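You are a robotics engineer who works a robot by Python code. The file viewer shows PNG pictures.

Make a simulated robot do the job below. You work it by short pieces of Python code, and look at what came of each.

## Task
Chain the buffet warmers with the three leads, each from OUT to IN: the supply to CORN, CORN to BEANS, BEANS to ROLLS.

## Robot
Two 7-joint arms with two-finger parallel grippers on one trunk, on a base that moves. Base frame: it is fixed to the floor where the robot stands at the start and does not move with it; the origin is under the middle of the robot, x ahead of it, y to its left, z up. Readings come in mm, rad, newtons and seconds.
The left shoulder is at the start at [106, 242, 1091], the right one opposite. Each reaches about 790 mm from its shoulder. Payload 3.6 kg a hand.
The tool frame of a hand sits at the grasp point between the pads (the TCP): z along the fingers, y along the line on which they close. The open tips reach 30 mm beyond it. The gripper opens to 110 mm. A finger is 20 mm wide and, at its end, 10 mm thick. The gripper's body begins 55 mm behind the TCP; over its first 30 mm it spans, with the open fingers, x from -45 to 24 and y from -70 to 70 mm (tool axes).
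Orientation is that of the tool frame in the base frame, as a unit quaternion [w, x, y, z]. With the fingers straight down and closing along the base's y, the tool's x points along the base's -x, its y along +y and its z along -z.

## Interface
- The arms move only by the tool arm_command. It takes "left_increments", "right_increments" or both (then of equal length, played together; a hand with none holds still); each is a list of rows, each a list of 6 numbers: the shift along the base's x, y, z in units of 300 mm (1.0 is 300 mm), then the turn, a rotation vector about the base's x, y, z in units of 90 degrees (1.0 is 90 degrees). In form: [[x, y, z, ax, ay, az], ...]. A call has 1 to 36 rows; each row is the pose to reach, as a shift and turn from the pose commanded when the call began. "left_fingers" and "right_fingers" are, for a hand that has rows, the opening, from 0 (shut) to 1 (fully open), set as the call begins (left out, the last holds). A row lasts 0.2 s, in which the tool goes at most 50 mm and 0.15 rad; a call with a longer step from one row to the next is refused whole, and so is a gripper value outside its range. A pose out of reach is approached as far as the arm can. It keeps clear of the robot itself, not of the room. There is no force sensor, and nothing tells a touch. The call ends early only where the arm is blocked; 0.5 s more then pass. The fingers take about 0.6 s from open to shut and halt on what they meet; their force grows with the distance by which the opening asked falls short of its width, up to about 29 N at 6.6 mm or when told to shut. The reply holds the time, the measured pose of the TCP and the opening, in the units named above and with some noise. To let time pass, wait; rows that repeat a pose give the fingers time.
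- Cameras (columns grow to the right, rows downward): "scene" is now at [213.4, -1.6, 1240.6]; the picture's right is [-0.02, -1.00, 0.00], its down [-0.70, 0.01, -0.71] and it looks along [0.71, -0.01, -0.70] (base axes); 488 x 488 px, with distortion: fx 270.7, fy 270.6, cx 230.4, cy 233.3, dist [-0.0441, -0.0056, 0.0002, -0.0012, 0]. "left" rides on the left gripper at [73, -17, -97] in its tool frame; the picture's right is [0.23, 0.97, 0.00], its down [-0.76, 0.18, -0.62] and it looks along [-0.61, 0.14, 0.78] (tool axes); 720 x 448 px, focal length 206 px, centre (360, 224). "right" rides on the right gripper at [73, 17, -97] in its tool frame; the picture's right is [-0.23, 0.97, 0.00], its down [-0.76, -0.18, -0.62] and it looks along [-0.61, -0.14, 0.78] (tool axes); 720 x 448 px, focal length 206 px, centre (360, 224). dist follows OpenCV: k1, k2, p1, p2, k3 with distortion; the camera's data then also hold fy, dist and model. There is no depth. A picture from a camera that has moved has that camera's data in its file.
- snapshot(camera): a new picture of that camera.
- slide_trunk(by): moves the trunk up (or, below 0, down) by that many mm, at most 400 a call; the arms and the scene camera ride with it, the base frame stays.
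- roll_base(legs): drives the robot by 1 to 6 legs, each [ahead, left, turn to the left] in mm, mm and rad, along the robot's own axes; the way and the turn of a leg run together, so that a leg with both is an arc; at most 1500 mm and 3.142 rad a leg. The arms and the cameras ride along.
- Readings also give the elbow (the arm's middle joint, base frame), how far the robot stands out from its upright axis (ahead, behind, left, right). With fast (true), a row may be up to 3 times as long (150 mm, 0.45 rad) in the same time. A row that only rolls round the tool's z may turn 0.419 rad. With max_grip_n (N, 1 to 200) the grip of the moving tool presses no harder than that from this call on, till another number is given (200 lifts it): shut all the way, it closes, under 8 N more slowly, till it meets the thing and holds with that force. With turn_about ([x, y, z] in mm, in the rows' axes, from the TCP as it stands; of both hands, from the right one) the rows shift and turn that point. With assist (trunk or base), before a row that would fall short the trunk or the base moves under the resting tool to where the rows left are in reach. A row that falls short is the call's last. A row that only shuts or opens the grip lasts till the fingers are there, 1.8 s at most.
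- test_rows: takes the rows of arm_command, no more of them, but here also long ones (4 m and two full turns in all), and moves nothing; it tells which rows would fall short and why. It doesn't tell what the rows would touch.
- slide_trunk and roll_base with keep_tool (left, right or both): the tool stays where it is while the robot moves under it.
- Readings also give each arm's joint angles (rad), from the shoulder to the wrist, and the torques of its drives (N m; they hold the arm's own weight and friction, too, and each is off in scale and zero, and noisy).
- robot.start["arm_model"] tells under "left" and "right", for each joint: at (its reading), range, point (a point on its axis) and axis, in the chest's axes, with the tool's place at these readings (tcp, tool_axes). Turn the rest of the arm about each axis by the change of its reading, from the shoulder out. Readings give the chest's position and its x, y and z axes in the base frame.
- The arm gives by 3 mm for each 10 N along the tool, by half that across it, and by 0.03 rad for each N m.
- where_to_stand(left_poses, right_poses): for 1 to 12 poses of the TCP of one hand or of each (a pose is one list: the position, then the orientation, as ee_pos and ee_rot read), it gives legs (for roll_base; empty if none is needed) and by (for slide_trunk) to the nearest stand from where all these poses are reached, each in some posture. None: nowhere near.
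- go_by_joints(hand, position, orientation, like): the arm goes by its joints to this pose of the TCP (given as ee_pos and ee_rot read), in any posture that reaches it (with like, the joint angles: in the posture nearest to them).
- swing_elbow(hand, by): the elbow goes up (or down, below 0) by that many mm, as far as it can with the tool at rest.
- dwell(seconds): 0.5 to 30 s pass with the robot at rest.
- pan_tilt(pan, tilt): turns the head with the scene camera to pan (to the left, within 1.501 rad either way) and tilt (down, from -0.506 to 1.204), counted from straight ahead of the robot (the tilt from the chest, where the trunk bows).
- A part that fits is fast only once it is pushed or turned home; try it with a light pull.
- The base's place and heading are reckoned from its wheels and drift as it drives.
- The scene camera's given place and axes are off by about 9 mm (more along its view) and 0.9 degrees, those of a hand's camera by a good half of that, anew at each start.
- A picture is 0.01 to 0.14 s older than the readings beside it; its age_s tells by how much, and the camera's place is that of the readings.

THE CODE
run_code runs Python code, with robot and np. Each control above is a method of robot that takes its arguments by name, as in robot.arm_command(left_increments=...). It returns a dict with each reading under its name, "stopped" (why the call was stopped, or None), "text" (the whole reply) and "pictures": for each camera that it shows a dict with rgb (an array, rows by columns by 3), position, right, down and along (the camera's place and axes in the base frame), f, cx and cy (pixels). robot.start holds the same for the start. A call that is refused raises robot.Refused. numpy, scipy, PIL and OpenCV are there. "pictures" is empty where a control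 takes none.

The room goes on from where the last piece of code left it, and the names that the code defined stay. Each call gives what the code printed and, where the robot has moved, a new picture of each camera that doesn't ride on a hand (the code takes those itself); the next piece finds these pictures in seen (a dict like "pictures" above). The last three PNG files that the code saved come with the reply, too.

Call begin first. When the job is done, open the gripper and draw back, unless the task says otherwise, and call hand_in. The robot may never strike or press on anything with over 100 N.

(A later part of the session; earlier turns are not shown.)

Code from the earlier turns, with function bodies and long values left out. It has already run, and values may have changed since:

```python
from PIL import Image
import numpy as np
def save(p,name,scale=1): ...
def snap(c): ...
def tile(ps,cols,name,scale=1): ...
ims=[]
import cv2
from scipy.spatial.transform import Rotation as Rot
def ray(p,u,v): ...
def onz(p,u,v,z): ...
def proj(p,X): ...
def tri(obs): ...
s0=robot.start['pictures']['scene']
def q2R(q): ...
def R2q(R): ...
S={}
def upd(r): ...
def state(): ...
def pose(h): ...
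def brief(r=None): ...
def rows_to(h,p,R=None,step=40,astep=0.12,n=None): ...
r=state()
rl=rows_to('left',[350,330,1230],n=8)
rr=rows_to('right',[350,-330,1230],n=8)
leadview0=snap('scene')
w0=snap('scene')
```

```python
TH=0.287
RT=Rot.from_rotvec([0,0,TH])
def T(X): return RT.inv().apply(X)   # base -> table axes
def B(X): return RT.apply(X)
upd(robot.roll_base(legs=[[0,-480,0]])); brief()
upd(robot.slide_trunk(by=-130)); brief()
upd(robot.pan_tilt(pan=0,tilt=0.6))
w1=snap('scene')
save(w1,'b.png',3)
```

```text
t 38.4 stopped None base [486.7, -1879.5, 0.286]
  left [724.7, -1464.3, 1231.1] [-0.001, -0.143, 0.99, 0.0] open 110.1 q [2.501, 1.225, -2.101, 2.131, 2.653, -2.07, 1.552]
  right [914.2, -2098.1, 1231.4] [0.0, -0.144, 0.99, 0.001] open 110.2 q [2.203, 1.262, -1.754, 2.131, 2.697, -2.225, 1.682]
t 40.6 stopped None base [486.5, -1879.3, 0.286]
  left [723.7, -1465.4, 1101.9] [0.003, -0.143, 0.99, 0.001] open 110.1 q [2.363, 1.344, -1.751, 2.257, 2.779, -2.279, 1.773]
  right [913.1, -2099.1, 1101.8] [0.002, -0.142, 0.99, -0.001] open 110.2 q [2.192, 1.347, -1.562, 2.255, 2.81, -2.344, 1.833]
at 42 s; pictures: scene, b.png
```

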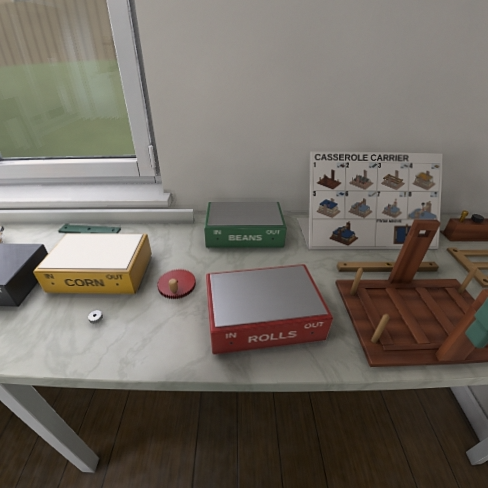

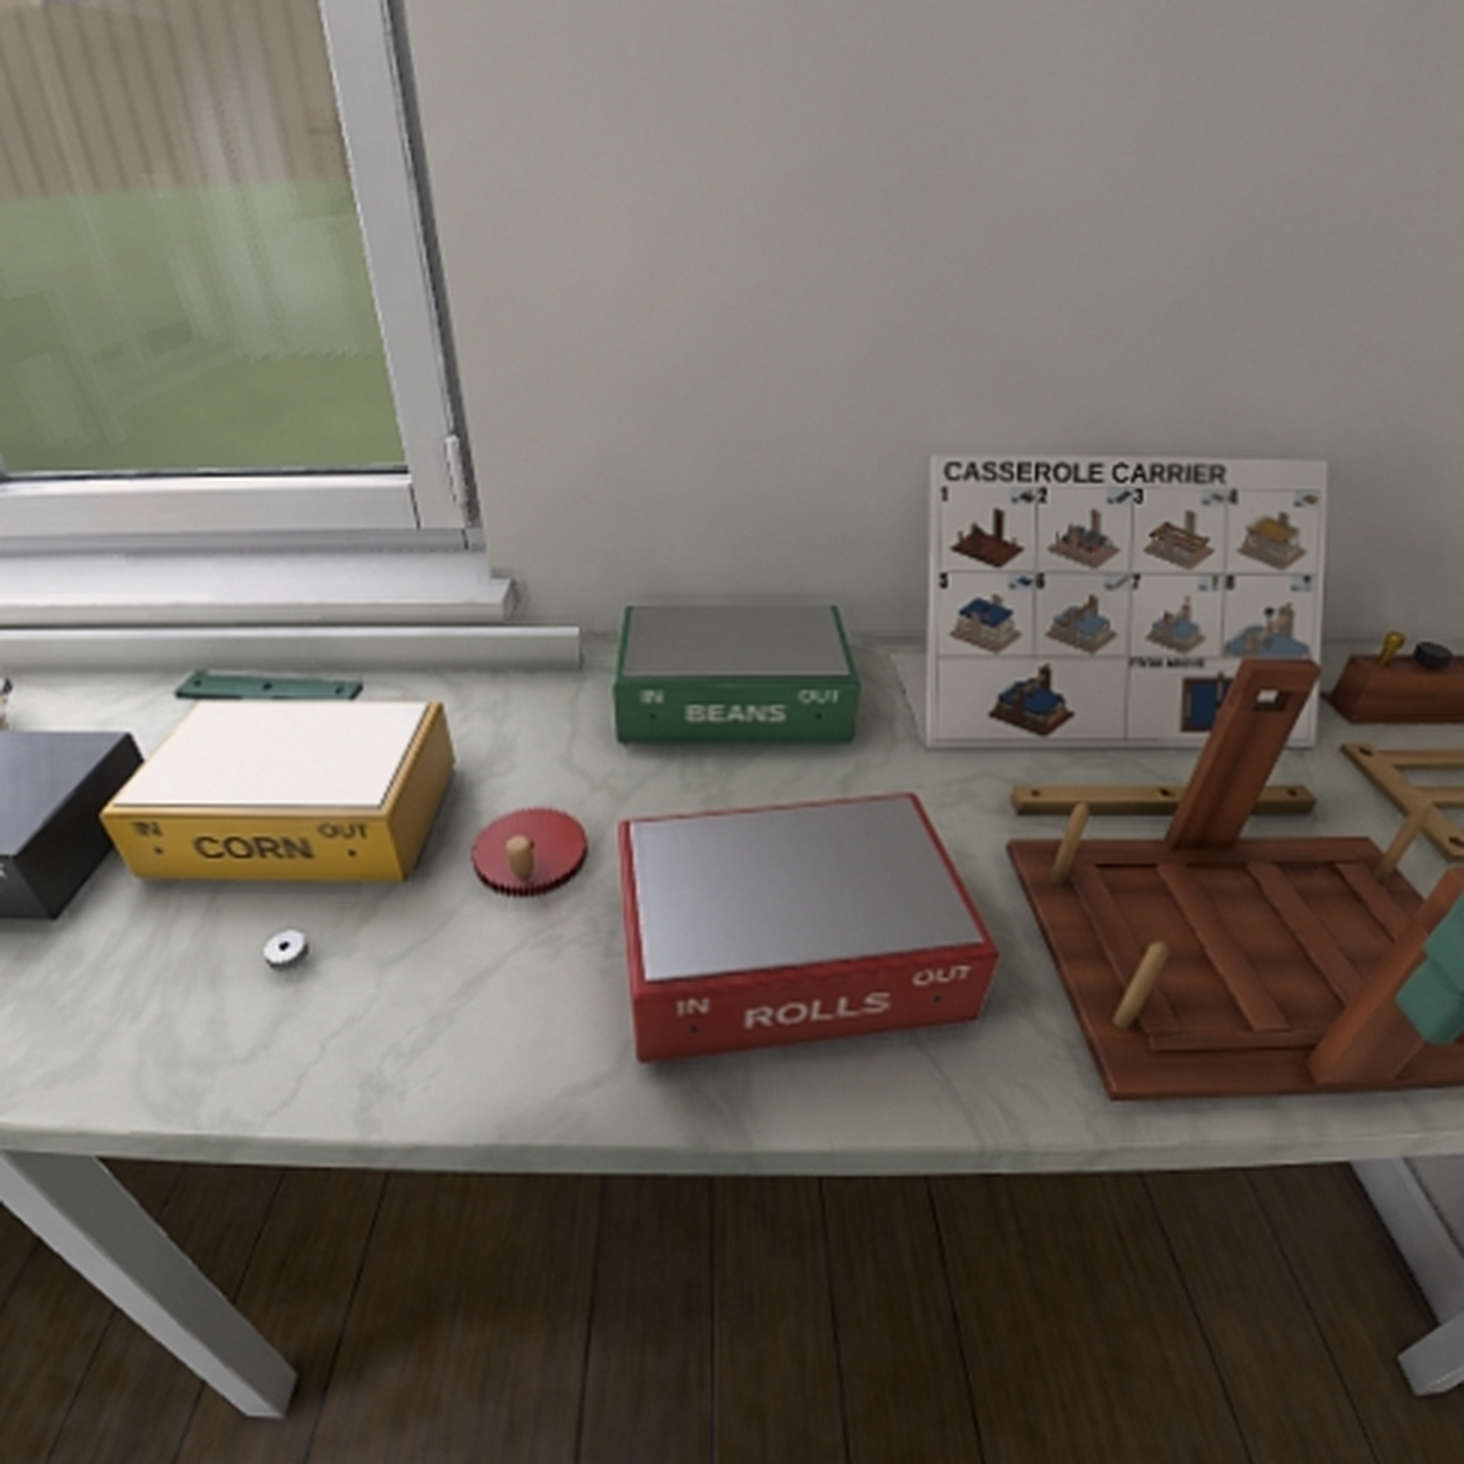

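```python
def t3(u,v,s=3): return (u+0.5)/s-0.5,(v+0.5)/s-0.5
pairs={'cornIN':((715,776),(158,850)),'cornOUT':((886,776),(352,853)),'beansIN':((1063,650),(653,717)),'beansOUT':((1203,651),(818,716)),
'rollsIN':((1247,913),(694,1029)),'rollsOUT':((1409,888),(936,998)),'washer':((859,855),(284,945)),'gearhole':((1005,765),(528,843)),
'cornBL':((678,797),(137,878)),'cornBR':((920,797),(405,879)),'rollsBL':((1193,938),(640,1061)),'cornTL':((677,741),(103,812)),'cornTR':((930,741),(388,813))}
P={}
for k,(a,b) in pairs.items():
    X,e=tri([(w0,*t3(*a)),(w1,*t3(*b))]);P[k]=X;print(k,T(X),e)
for k,(u,v) in {'supBL':(497,834),'supBR':(635,834),'edge':(730,1008)}.items(): print(k,T(onz(w0,*t3(u,v),785)))
print('supOUT',T(onz(w0,*t3(595,815),815)))
print(T(np.r_[S['robot x, y, heading'][:2],0]))
im=Image.fromarray(leadview0['rgb']).crop((200,140,400,280)).resize((1400,980),Image.LANCZOS);im.save('a.png')
```

```text
cornIN [  611.952 -1480.825   833.424] [0.9, 0.9]
cornOUT [  609.89  -1652.737   835.053] [1.3, 1.3]
beansIN [  807.769 -1899.625   836.302] [2.0, 2.0]
beansOUT [  805.233 -2070.655   838.756] [1.2, 1.2]
rollsIN [  443.139 -1942.396   840.111] [1.9, 1.9]
rollsOUT [  465.246 -2110.672   840.872] [1.2, 1.2]
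washer [  532.919 -1617.875   808.927] [0.6, 0.6]
gearhole [  650.299 -1792.535   807.72 ] [0.8, 0.8]
cornBL [  616.998 -1443.042   793.833] [1.7, 1.7]
cornBR [  607.938 -1692.562   805.439] [0.8, 0.8]
rollsBL [  438.832 -1905.191   808.223] [1.6, 1.6]
cornTL [  620.398 -1442.81    872.013] [3.1, 3.1]
cornTR [  617.164 -1690.478   876.05 ] [2.6, 2.6]
supBL [  577.147 -1259.446   785.   ]
supBR [  577.593 -1399.917   785.   ]
edge [  391.705 -1490.513   785.   ]
supOUT [  577.838 -1361.707   815.   ]
[  -65.288 -1940.177     0.   ]
at 42 s; pictures: a.png
```

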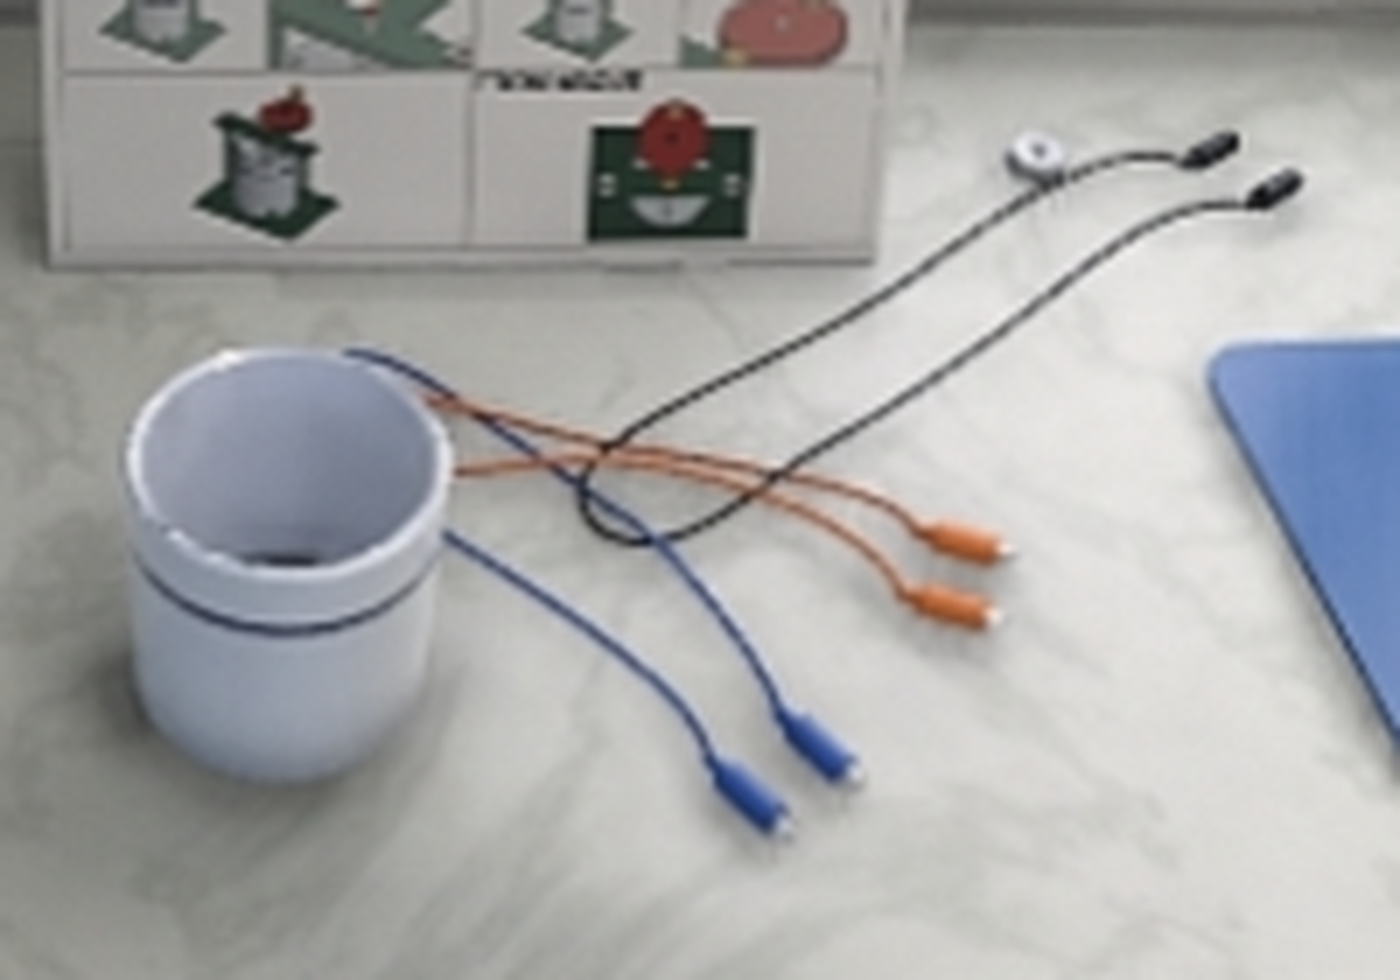

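```python
RD=Rot.from_quat([0,1,0,0])  # fingers down, tool x -> -x
def Rdown(yaw,tilt=0):
    # yaw: direction (table axes) in which the tool's -x points; tilt>0: fingers point forward
    return Rot.from_rotvec([0,0,TH+yaw])*Rot.from_rotvec([0,-tilt,0])*RD
def P7(pt,R): return [float(x) for x in B(pt)]+R2q(R)
for h,pt in [('right',[785,-2070,859]),('left',[785,-1900,859]),('right',[785,-1900,859]),('left',[420,-1945,859])]:
    r=robot.where_to_stand(**{h+'_poses':[P7(pt,Rdown(0))]})
    print(h,pt,r['text'])
for i in range(4):
    p=snap('right');print(p['position'],p['along'],p['right'],p['age_s'])
for i in range(3):
    upd(robot.dwell(seconds=0.5));brief()
print(S['text'])
```

```text
right [785, -2070, 859] legs: [[300.0, 75.0, 0.0]]
by: 0.0
left [785, -1900, 859] legs: [[300.0, -150.0, 0.0]]
by: 0.0
right [785, -1900, 859] legs: [[225.0, 75.0, 0.0], [0.0, 0.0, 0.262]]
by: -100.0
left [420, -1945, 859] legs: []
by: 0.0
[  838.4 -2104.3  1198.7] [ 0.623  0.035 -0.782] [-0.057  0.998 -0.001] 0.034
[  838.4 -2104.3  1198.7] [ 0.623  0.035 -0.782] [-0.057  0.998 -0.001] 0.034
[  838.4 -2104.3  1198.7] [ 0.623  0.035 -0.782] [-0.057  0.998 -0.001] 0.034
[  838.4 -2104.3  1198.7] [ 0.623  0.035 -0.782] [-0.057  0.998 -0.001] 0.034
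t 42.2 stopped None base [486.6, -1879.3, 0.286]
  left [724.8, -1466.0, 1100.0] [0.002, -0.143, 0.99, 0.001] open 110.1 q [2.363, 1.344, -1.751, 2.255, 2.777, -2.279, 1.772]
  right [914.1, -2098.7, 1101.0] [0.001, -0.142, 0.99, -0.001] open 110.2 q [2.192, 1.346, -1.564, 2.255, 2.808, -2.342, 1.831]
t 42.7 stopped None base [486.6, -1879.3, 0.286]
  left [724.8, -1466.0, 1099.9] [0.002, -0.143, 0.99, 0.001] open 110.1 q [2.363, 1.344, -1.751, 2.255, 2.777, -2.279, 1.772]
  right [914.1, -2098.7, 1101.0] [0.001, -0.142, 0.99, -0.001] open 110.2 q [2.19, 1.346, -1.564, 2.255, 2.808, -2.342, 1.831]
t 43.2 stopped None base [486.6, -1879.3, 0.286]
  left [724.8, -1466.0, 1099.9] [0.002, -0.143, 0.99, 0.001] open 110.1 q [2.363, 1.344, -1.751, 2.255, 2.777, -2.279, 1.772]
  right [914.1, -2098.7, 1101.0] [0.001, -0.142, 0.99, -0.001] open 110.2 q [2.19, 1.347, -1.564, 2.255, 2.808, -2.342, 1.831]
time: 43.2
left_ee_pos: [724.8, -1466.0, 1099.9]
left_ee_rot: [0.002, -0.143, 0.99, 0.001]
left_opening: 110.1
left_joint angles: [2.363, 1.344, -1.751, 2.255, 2.777, -2.279, 1.772]
left_joint torques: [6.88, -4.56, 5.03, -2.25, 0.12, 0.07, 0.05]
left_elbow: [489.1, -1320.3, 1212.7]
right_ee_pos: [914.1, -2098.7, 1101.0]
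right_ee_rot: [0.001, -0.142, 0.99, -0.001]
right_opening: 110.2
right_joint angles: [2.19, 1.347, -1.564, 2.255, 2.808, -2.342, 1.831]
right_joint torques: [4.82, -3.94, 6.27, -1.79, 0.06, -0.01, 0.0]
right_elbow: [798.2, -2349.7, 1200.4]
trunk travel left (down, up): [-276.0, 487.0]
robot x, y, heading: [486.6, -1879.3, 0.286]
stands out: [404.0, 320.0, 606.0, 605.0]
chest position: [543.8, -1865.1, 1163.1]
chest axes: [[0.9448, 0.28, -0.1702], [-0.2841, 0.9588, 0.0], [0.1632, 0.0484, 0.9854]]
head pan, tilt: [0.002, 0.602]
at 43 s; pictures: scene
```

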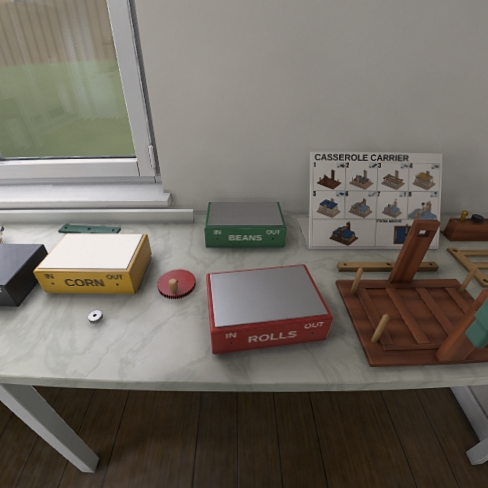

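```python
def go(h,pt=None,R=None,fingers=None,step=40,astep=0.12,n=None,hold=0,**kw):
    # pt in table axes
    p0,R0=pose(h)
    p=B(pt) if pt is not None else p0
    rows=rows_to(h,p,R,step,astep,n)
    rows+= [rows[-1]]*hold
    assert len(rows)<=36,len(rows)
    a={h+'_increments':rows}
    if fingers is not None: a[h+'_fingers']=fingers
    r=upd(robot.arm_command(**a,**kw))
    warn(r)
    return r
def warn(r):
    if r.get('stopped'): print('STOPPED',r['stopped'])
    for l in r['text'].split('\n'):
        if ':' not in l or any(w in l for w in('reach','block','short','stopp','bump')): print('  !!',l)
def tp(h): return T(pose(h)[0])
def baseT(): return T(np.r_[S['robot x, y, heading'][:2],0])[:2],S['robot x, y, heading'][2]-TH
print(tp('left'),tp('right'))
go('left',[260,-1500,1050],Rdown(-1.7))
brief()
pl=snap('left')
Image.fromarray(pl['rgb']).rotate(180).resize((1440,896),Image.LANCZOS).save('a.png')
```

```text
[  280.164 -1611.21   1099.9  ] [  282.619 -2271.618  1101.   ]
t 46.7 stopped None base [486.6, -1879.3, 0.286]
  left [674.7, -1363.5, 1051.4] [-0.002, 0.651, 0.759, 0.002] open 110.1 q [2.149, 1.684, -1.649, 2.187, 2.611, -2.372, -0.29]
  right [914.1, -2098.8, 1100.9] [0.001, -0.142, 0.99, -0.001] open 110.2 q [2.19, 1.347, -1.562, 2.255, 2.808, -2.342, 1.831]
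at 47 s; pictures: scene, a.png
```

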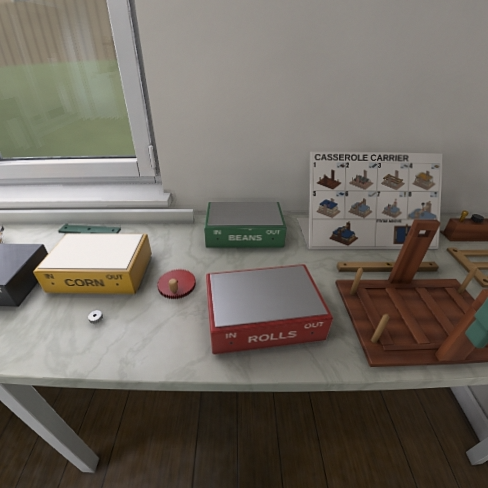

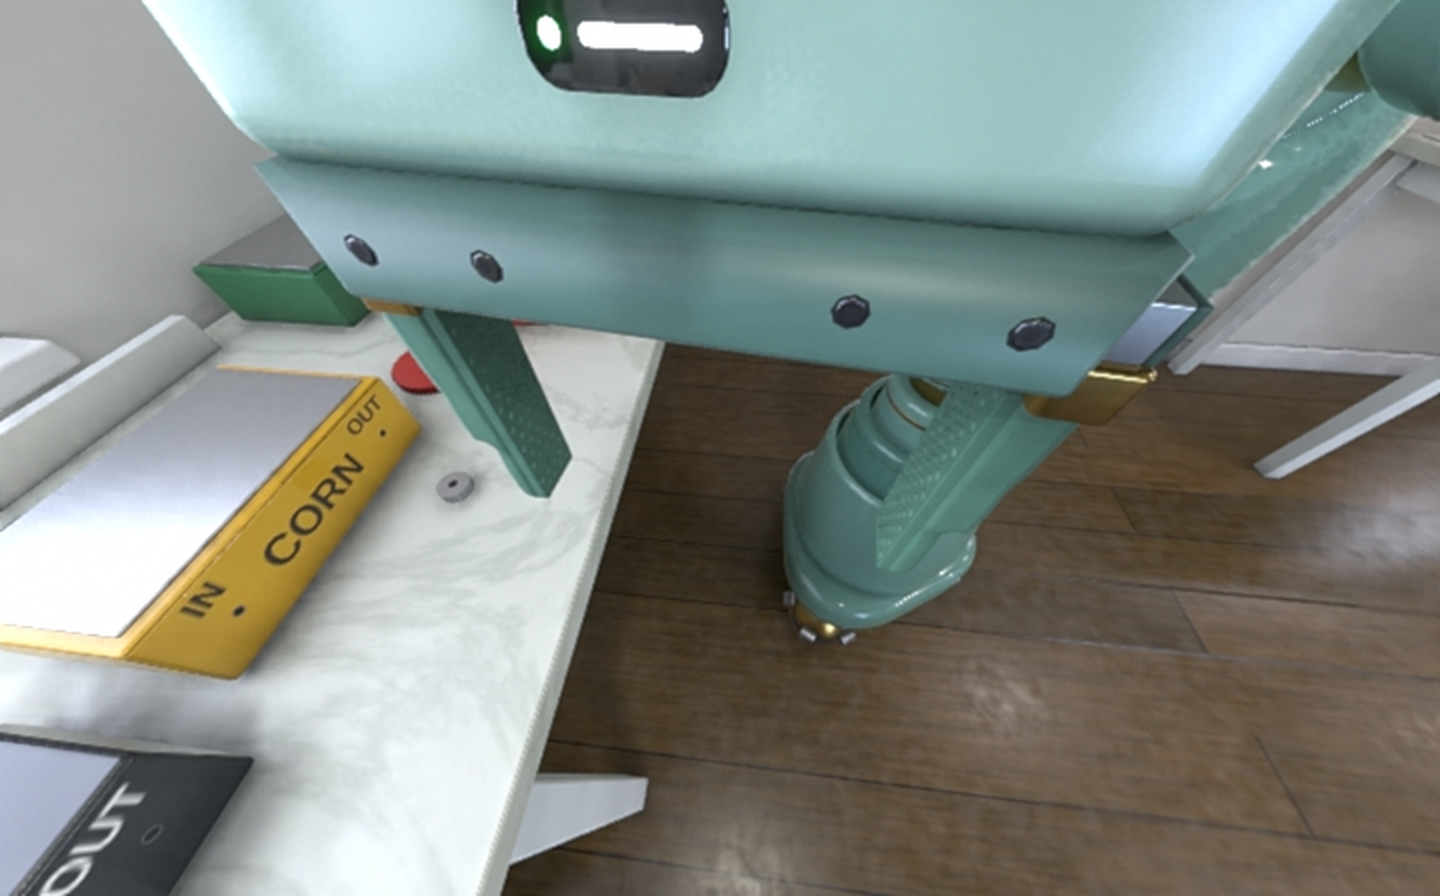

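```python
go('left',[230,-1520,1000],Rdown(-1.7,0.6))
brief()
pl=snap('left')
def show(p,name,s=2,rot=True):
    im=Image.fromarray(p['rgb'])
    if rot: im=im.rotate(180)
    im.resize((int(im.width*s),int(im.height*s)),Image.LANCZOS).save(name)
# overlay a grid in the robot's mid plane
img=cv2.resize(pl['rgb'],None,fx=2,fy=2,interpolation=cv2.INTER_CUBIC)
b,_=baseT()
for da in (0,100,200,300):
    for z in range(200,1101,100):
        u,v=proj(pl,B([b[0]+da,b[1],z]))[0]
        cv2.circle(img,(int(2*u),int(2*v)),3,(255,0,0) if z!=800 else (255,255,0),-1)
Image.fromarray(img).rotate(180).save('a.png')
```

```text
t 48.2 stopped None base [486.6, -1879.3, 0.286]
  left [650.5, -1392.6, 1000.2] [0.225, 0.619, 0.727, -0.193] open 110.1 q [2.155, 1.869, -1.885, 2.028, 2.779, -2.025, -0.787]
  right [914.0, -2098.6, 1101.0] [0.001, -0.142, 0.99, -0.001] open 110.2 q [2.201, 1.346, -1.562, 2.253, 2.82, -2.351, 1.838]
at 48 s; pictures: scene, a.png
```

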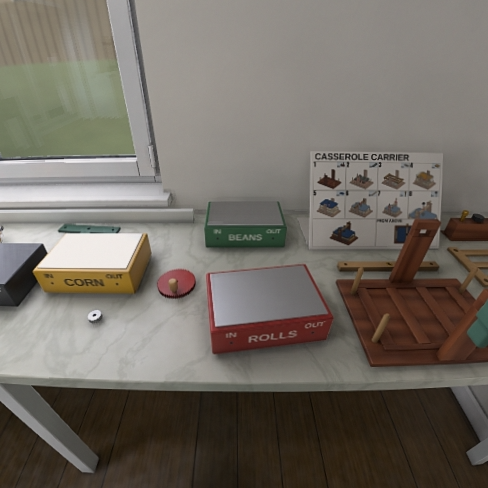

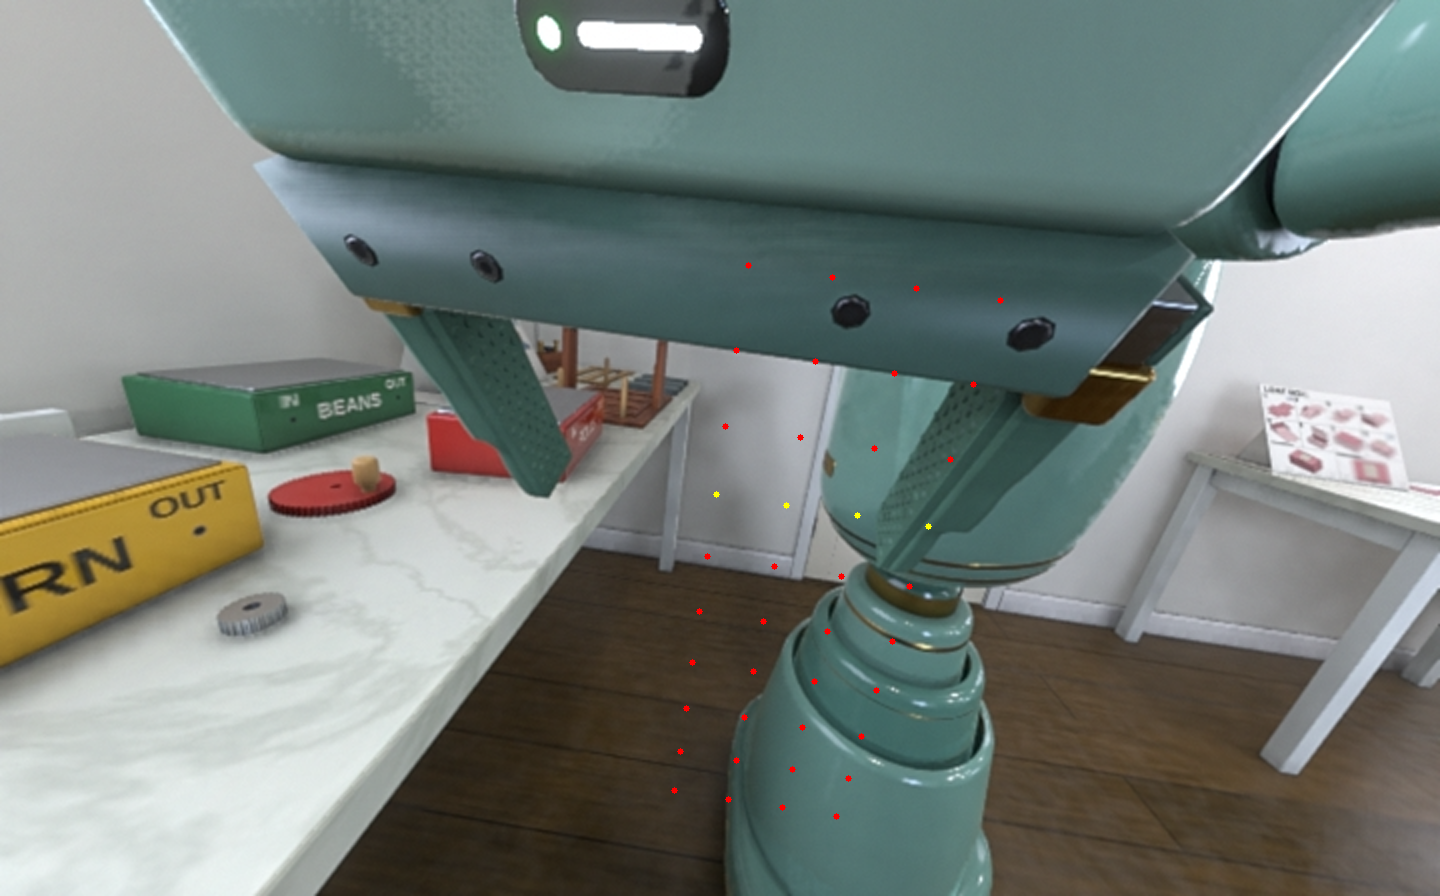

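```python
go('left',[290,-1620,1100],Rdown(0))
upd(robot.roll_base(legs=[[0,370,0],[130,0,0]])); brief(); print(baseT())
upd(robot.pan_tilt(pan=0,tilt=0.75))
go('left',[540,-1481,960],Rdown(0))
brief()
show(snap('left'),'a.png')
```

```text
t 55.9 stopped None base [509.5, -1483.1, 0.284]
  left [762.5, -1077.7, 1099.8] [-0.002, -0.144, 0.99, 0.0] open 110.1 q [2.124, 1.302, -1.548, 2.239, 2.742, -2.292, 1.815]
  right [937.5, -1704.5, 1100.2] [0.0, -0.141, 0.99, -0.001] open 110.2 q [2.086, 1.349, -1.491, 2.258, 2.773, -2.337, 1.827]
(array([   68.83 , -1566.665]), -0.0030000000000000027)
t 59.2 stopped None base [509.2, -1483.2, 0.284]
  left [936.3, -1267.3, 958.6] [-0.002, -0.144, 0.99, 0.001] open 110.1 q [1.707, 0.473, -1.593, 1.78, 2.138, -1.874, 1.906]
  right [937.7, -1705.0, 1100.4] [0.001, -0.141, 0.99, 0.0] open 110.2 q [2.089, 1.347, -1.489, 2.258, 2.779, -2.34, 1.831]
at 59 s; pictures: scene, a.png
```

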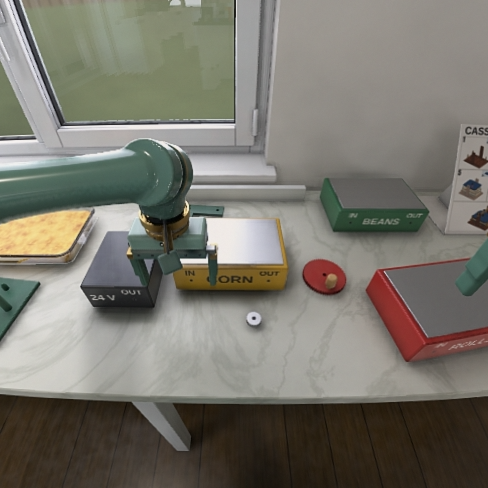

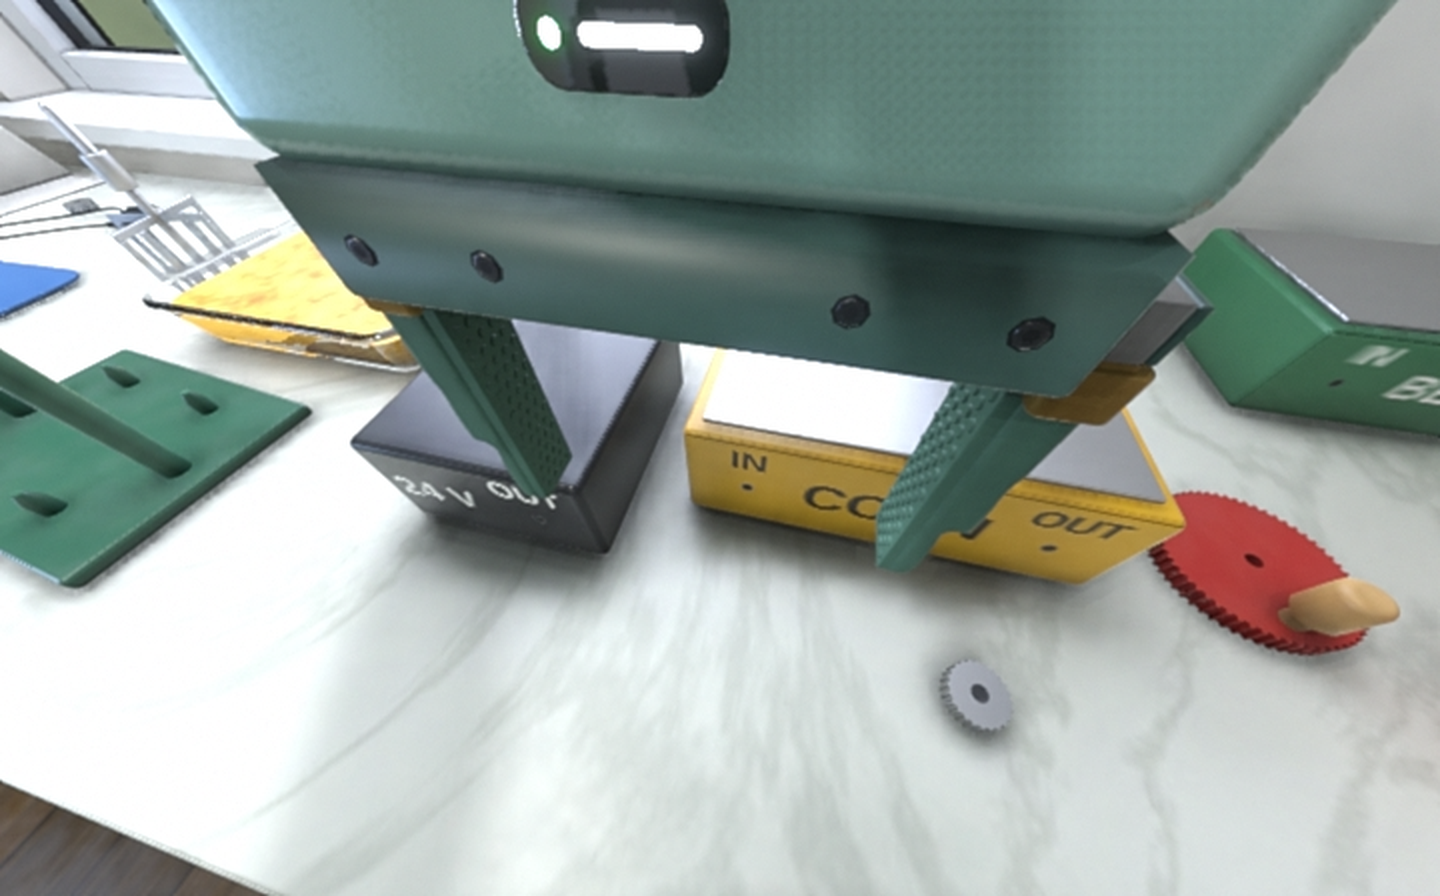

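```python
def view(h,wait=0.5):
    if wait: upd(robot.dwell(seconds=wait))
    p=snap(h); p['tp'],p['tR']=pose(h); p['hand']=h; p['open']=S[h+'_opening']
    return p
def Rd(yaw,tilt=0,roll=0):
    return Rot.from_rotvec([0,0,TH+yaw])*Rot.from_rotvec([0,-tilt,0])*Rot.from_rotvec([roll,0,0])*RD
calL=[]
posesL=[([540,-1560,960],(0,0,0)),([540,-1560,900],(0,0,0)),([560,-1490,880],(0,0,0)),([520,-1500,900],(0,0.5,0)),([530,-1520,910],(-0.7,0.2,0)),
([540,-1580,900],(-0.9,0,0)),([550,-1600,930],(0,-0.2,0.3)),([540,-1600,930],(0.6,0.1,0)),([540,-1560,920],(0.8,0.3,0)),([500,-1560,930],(0,0.3,-0.35)),([550,-1640,885],(0,0.2,0)),([480,-1560,1000],(0,0.3,0))]
for pt,a in posesL:
    go('left',pt,Rd(*a))
    calL.append(view('left'))
tile([np.rot90(p['rgb'],2)[130:] for p in calL],3,'a.png',0.9)
brief()
```

```text
t 81.8 stopped None base [509.2, -1483.2, 0.284]
  left [899.6, -1360.4, 1000.9] [0.147, -0.142, 0.979, 0.021] open 110.1 q [2.213, 0.195, -1.955, 2.056, 1.965, -1.396, 2.225]
  right [938.1, -1705.4, 1100.1] [0.0, -0.141, 0.99, -0.001] open 110.2 q [2.096, 1.347, -1.489, 2.257, 2.787, -2.346, 1.836]
at 82 s; pictures: scene, a.png
```

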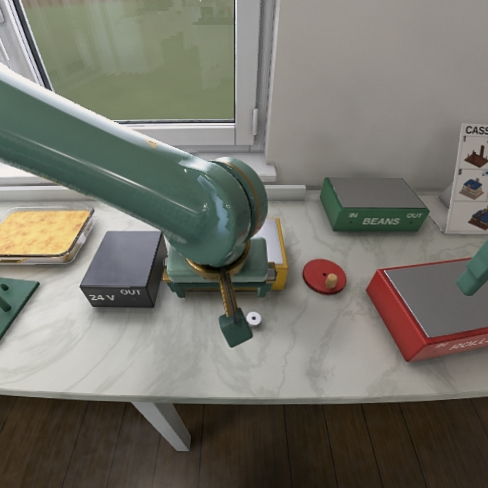

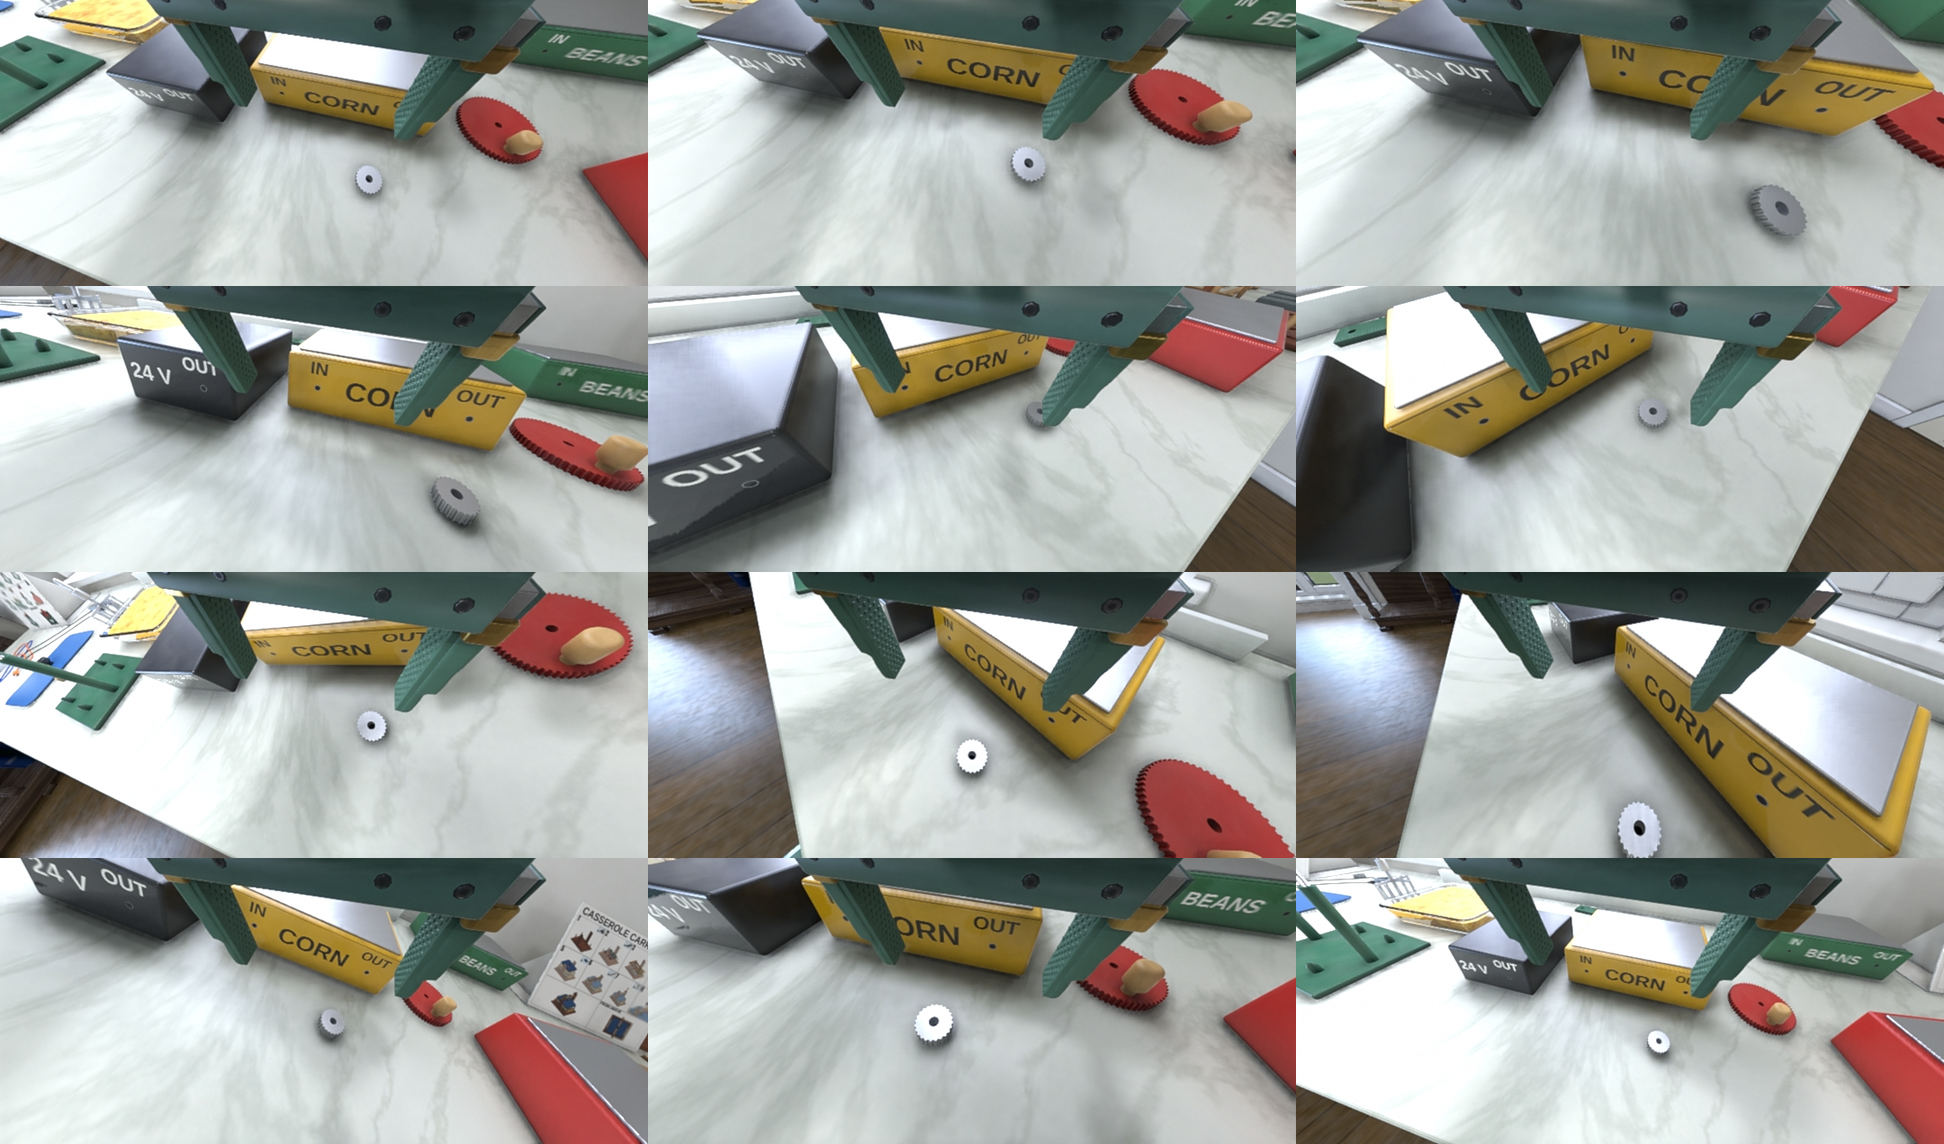

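```python
go('left',[400,-1240,1100],Rd(0))
go('right',[500,-1600,1020],Rd(0,0.2))
calR=[]
posesR=[([540,-1600,960],(0,0,0)),([540,-1580,900],(0,0,0)),([560,-1645,880],(0,0,0)),([520,-1630,900],(0,0.5,0)),([530,-1600,910],(0.7,0.2,0)),
([540,-1570,900],(0.9,0,0)),([550,-1600,930],(0,-0.2,-0.3)),([540,-1570,930],(-0.6,0.1,0)),([540,-1600,920],(-0.8,0.3,0)),([500,-1570,930],(0,0.3,0.35)),([545,-1500,885],(0,0.2,0)),([480,-1570,1000],(0,0.3,0))]
for pt,a in posesR:
    go('right',pt,Rd(*a))
    calR.append(view('right'))
tile([np.rot90(p['rgb'],2)[130:] for p in calR],3,'a.png',0.9)
brief()
```

```text
t 110.6 stopped None base [509.2, -1483.2, 0.284]
  left [736.8, -1075.6, 1098.8] [0.0, -0.14, 0.99, 0.003] open 110.1 q [2.674, 1.353, -2.11, 2.314, 2.707, -2.15, 1.681]
  right [903.0, -1369.9, 998.1] [0.149, -0.141, 0.978, 0.022] open 110.2 q [2.107, 0.192, -1.869, 2.032, 1.951, -1.531, 2.288]
at 111 s; pictures: scene, a.png
```

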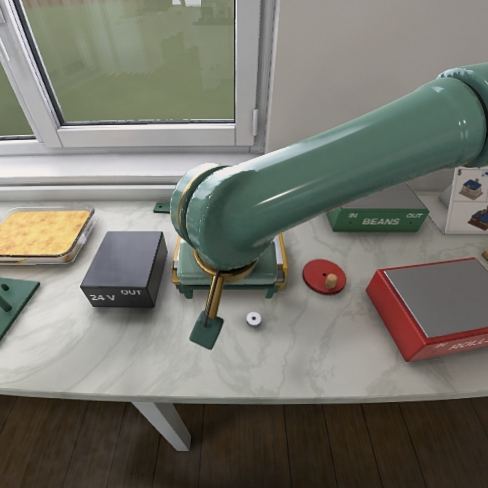

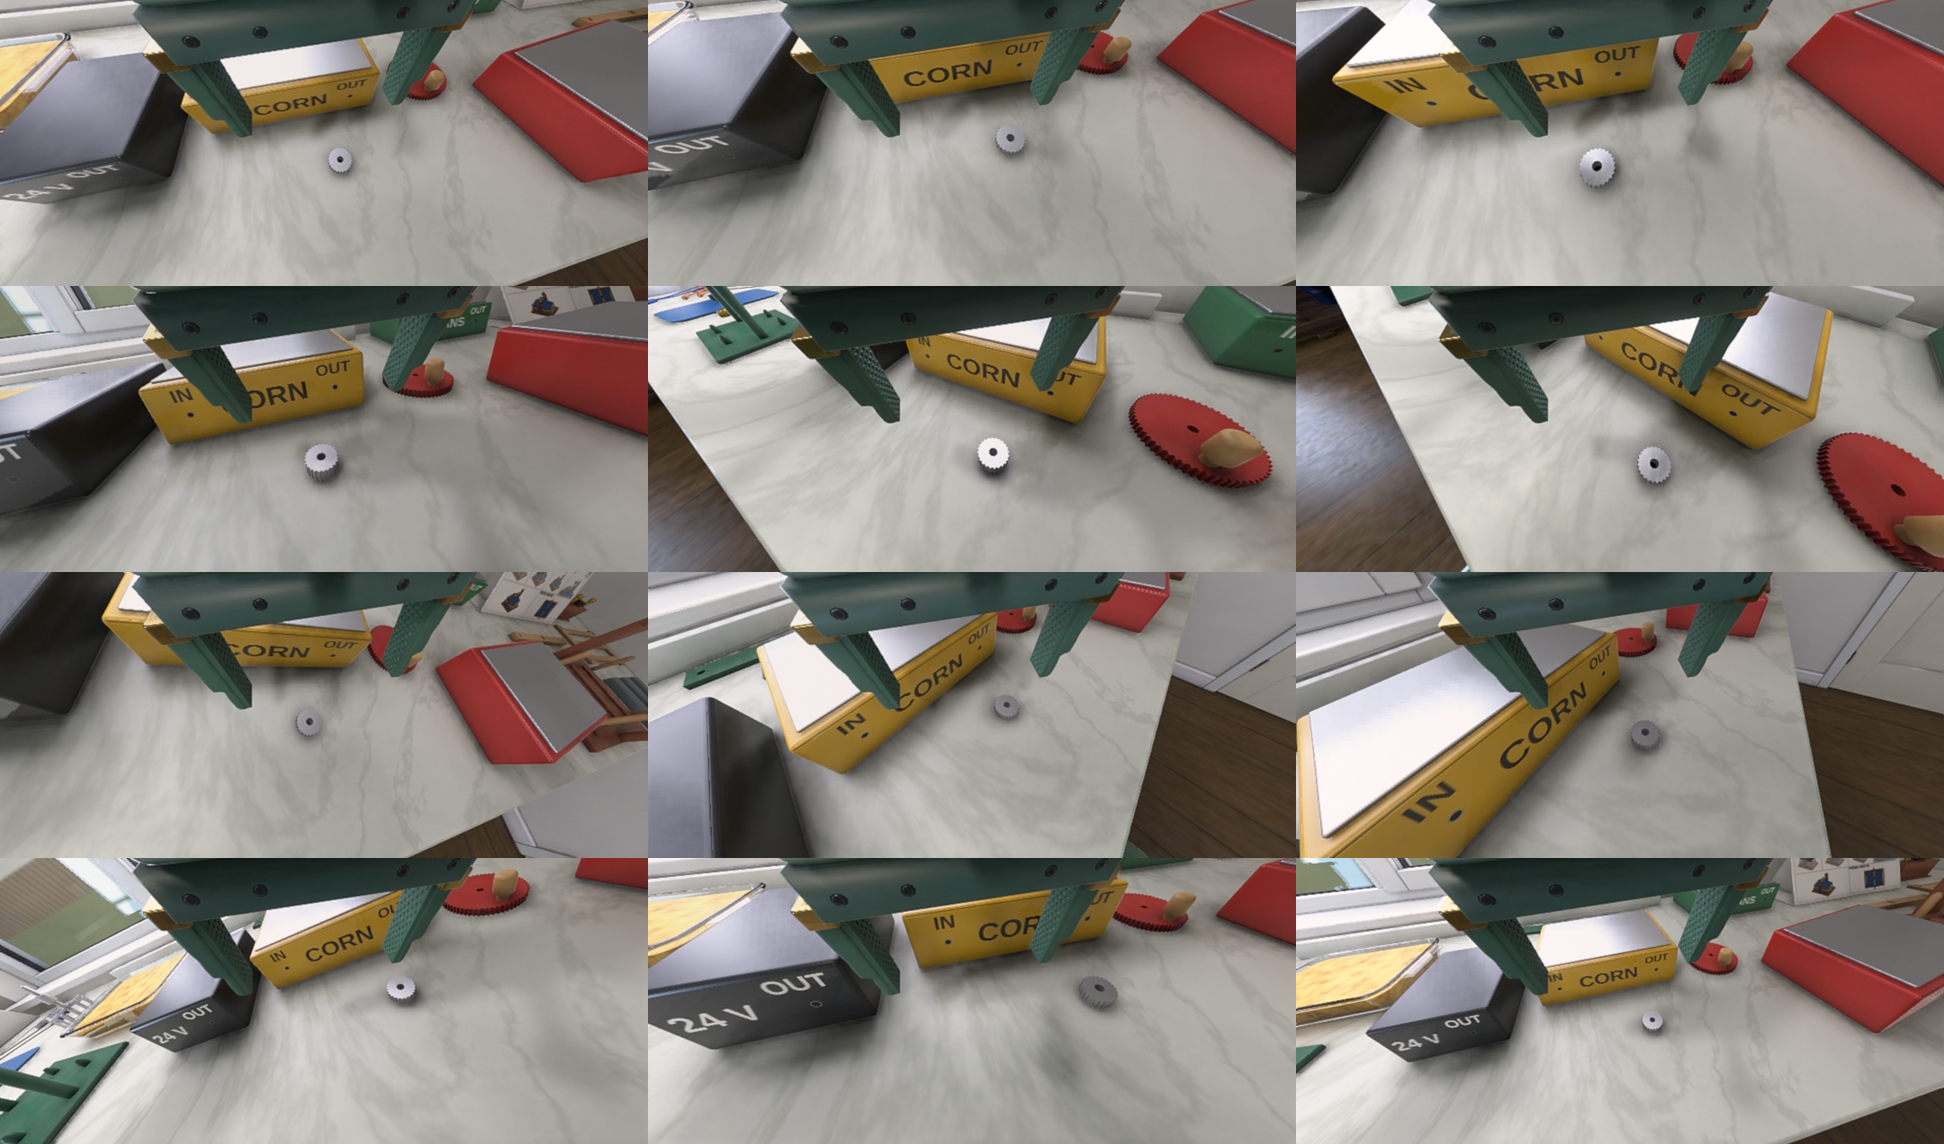

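```python
from scipy import ndimage as ndi
from scipy.optimize import least_squares
def blob(p,u,v,w=9,ch=None,sign=1,dbg=False):
    I=p['rgb'].astype(float)
    g=I.max(axis=2) if ch is None else I[...,ch]
    g=g*sign
    k=6
    x0,y0=int(round(u)),int(round(v))
    patch=cv2.getRectSubPix(g.astype(np.float32),(2*w+1,2*w+1),(x0,y0))
    big=cv2.resize(patch,None,fx=k,fy=k,interpolation=cv2.INTER_CUBIC)
    n=big.shape[0]
    yy,xx=np.mgrid[:n,:n]
    U=(xx+0.5)/k-0.5+x0-w;V=(yy+0.5)/k-0.5+y0-w
    near=(U-u)**2+(V-v)**2<3.0**2
    sm=ndi.gaussian_filter(big,k*0.7)
    i=np.argmin(np.where(near,sm,1e9));iy,ix=np.unravel_index(i,big.shape)
    lo=np.percentile(big[near],30) if False else sm[iy,ix]
    hi=np.percentile(big,65)
    th=lo+(hi-lo)*0.55
    lab,_=ndi.label(big<th);m=lab==lab[iy,ix]
    m=ndi.binary_fill_holes(m)
    edge=m[0].any() or m[-1].any() or m[:,0].any() or m[:,-1].any()
    return U[m].mean(),V[m].mean(),m.sum()/k/k,edge
pkL=[{'I':(279,94),'W':(369,179),'G':(498,125)},{'I':(915,65),'W':(1029,163),'G':(1183,99)},{'I':(1623,73),'O':(1821,110),'W':(1781,208),'G':(1931,119)},
{'I':(317,388),'O':(469,419),'W':(457,494),'G':(569,443)},{'O':(1026,353)},{'I':(1483,421),'W':(1653,411)},{'W':(371,725),'G':(551,629)},{'I':(951,636),'W':(972,755),'G':(1214,825)},
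{'I':(1629,667),'O':(1762,800),'W':(1639,828)},{'I':(258,929),'O':(366,973),'W':(333,1021),'G':(427,997)},{'O':(992,946),'W':(934,1021),'G':(1113,965)},{'I':(1587,974),'W':(1659,1041),'G':(1758,1007)}]
pkR=[{'O':(350,96),'W':(340,159)},{'O':(1019,64),'W':(1010,137)},{'I':(1431,103),'O':(1618,73),'W':(1597,166)},{'I':(190,414),'O':(335,387),'W':(321,456)},{'I':(925,355),'W':(993,452),'G':(1193,429)},
{'O':(1733,413),'W':(1654,464),'G':(1898,490)},{'O':(334,656),'W':(309,721)},{'I':(864,735),'O':(979,648),'W':(1007,705)},{'I':(1456,816),'O':(1603,673),'W':(1645,732)},{'I':(287,968),'W':(401,987),'G':(480,889)},{'I':(947,942),'W':(1099,988),'G':(1147,909)},{'O':(1656,969),'W':(1652,1020)}]
OBS=[]
for cal,pk in((calL,pkL),(calR,pkR)):
    for i,(p,d) in enumerate(zip(cal,pk)):
        for k,(X,Y) in d.items():
            ur=(X+.5)/0.9-.5-720*(i%3);vr=(Y+.5)/0.9-.5-318*(i//3)+130
            u,v=719-ur,447-vr
            bu,bv,ar,edge=blob(p,u,v,w=13 if k in'WG' else 9)
            ok=(not edge) and np.hypot(bu-u,bv-v)<2.5
            if not ok: print('bad',p['hand'],i,k,round(bu-u,1),round(bv-v,1),ar,edge)
            else: OBS.append((p,k,bu,bv))
def camR(p):
    return Rot.from_matrix(np.c_[p['right'],p['down'],p['along']])
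def corr(p,d):
    R=camR(p); R2=R*Rot.from_rotvec(d[3:6]); M=R2.as_matrix()
    q=dict(p); q['position']=p['position']+R.apply(d[:3]); q['right'],q['down'],q['along']=M[:,0],M[:,1],M[:,2]
    if len(d)>6: q['f']=p['f']*(1+d[6])
    q['cx']=p['cx']-0.5;q['cy']=p['cy']-0.5
    return q
keys='IOWG'
X0=np.array([B([612,-1481,835]),B([610,-1653,835]),B([533,-1618,809]),B([650,-1792,808])])
def res(x,nf):
    dL=x[:nf];dR=x[nf:2*nf];X=x[2*nf:].reshape(4,3)
    return np.concatenate([proj(corr(p,dL if p['hand']=='left' else dR),X[keys.index(k)])[0]-[u,v] for p,k,u,v in OBS])
for nf in (7,6):
    sol=least_squares(res,np.r_[np.zeros(2*nf),X0.ravel()],args=(nf,),loss='soft_l1',f_scale=0.4,x_scale='jac')
    e=sol.fun.reshape(-1,2)
    print(nf,'rms',np.sqrt((e**2).mean()),'max',np.abs(e).max(),len(e))
    np.set_printoptions(precision=4)
    print(sol.x[:nf],sol.x[nf:2*nf]);print(T(sol.x[2*nf:].reshape(4,3)))
    C=np.linalg.inv(sol.jac.T@sol.jac)*(e**2).mean();print('sd',np.sqrt(np.diag(C))[:2*nf])
np.set_printoptions(precision=2)
for (p,k,u,v),ee in zip(OBS,e):
    if np.abs(ee).max()>0.6: print(p['hand'],k,round(u),round(v),ee)
```

```text
bad left 0 I -2.7 1.4 10.944444444444445 False
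bad left 1 I -4.5 3.1 30.805555555555557 False
bad left 2 G -0.7 -5.5 393.22222222222223 True
bad left 7 I 2.4 -2.3 12.305555555555555 False
bad left 9 I 4.6 3.8 29.055555555555557 False
bad left 11 I 1.1 2.9 10.166666666666666 False
bad left 11 G -3.0 3.1 24.277777777777775 False
bad right 4 I -2.4 -1.0 12.5 False
bad right 10 G 3.4 2.1 18.805555555555554 False
7 rms 0.5536680836773675 max 1.882085773269111 58
[-3.1951 -0.5808  2.2461 -0.0112 -0.002   0.0026  0.0044] [-2.1771  2.003  -6.0832 -0.0002  0.006   0.0011  0.0051]
[[  608.2431 -1486.1186   842.0513]
 [  606.243  -1655.6016   841.5494]
 [  530.8403 -1620.7222   815.243 ]
 [  643.5221 -1795.3718   813.5522]]
sd [0.7954 0.7941 1.0287 0.0029 0.0034 0.0026 0.0069 0.7842 0.9434 1.2548 0.0034 0.0032 0.0027 0.0068]
6 rms 0.5549890478849822 max 1.9897503637850065 58
[-3.3944 -0.6888  2.7871 -0.0115 -0.0009  0.0031] [-2.3146  1.8902 -5.2978 -0.0003  0.0066  0.0014]
[[  608.2259 -1486.0289   842.0287]
 [  606.1776 -1655.6329   841.4507]
 [  530.7609 -1620.733    815.0564]
 [  643.3112 -1795.3399   813.4852]]
sd [0.7694 0.7998 0.5733 0.0029 0.0031 0.0026 0.8051 0.9498 0.5615 0.0035 0.0032 0.0027]
left G 166 178 [-0.9  -0.24]
left W 296 136 [ 0.6  -0.15]
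left G 125 207 [ 0.31 -0.63]
left I 356 236 [1.16 0.29]
left O 136 195 [0.06 0.63]
left W 212 86 [0.18 0.91]
left W 307 147 [-0.15 -1.15]
left W 359 114 [-1.07  0.37]
left G 90 36 [-0.27  0.7 ]
left O 202 64 [ 0.13 -1.13]
left W 338 33 [ 0.42 -1.47]
left W 316 114 [ 0.34 -1.15]
right I 569 202 [0.1  0.76]
right O 362 235 [0.68 0.56]
right W 385 133 [0.36 1.65]
right I 508 174 [-1.19  0.16]
right W 336 133 [0.75 0.23]
right G 114 158 [ 1.99 -0.15]
right O 234 176 [-0.6   0.05]
right W 321 120 [-0.77  0.42]
right I 542 46 [-1.02 -0.49]
right I 400 195 [0.29 0.78]
right W 275 174 [0.89 0.52]
right I 386 224 [ 0.62 -0.45]
right W 218 173 [-0.16 -1.32]
at 111 s; pictures: none, as the robot has not moved
```

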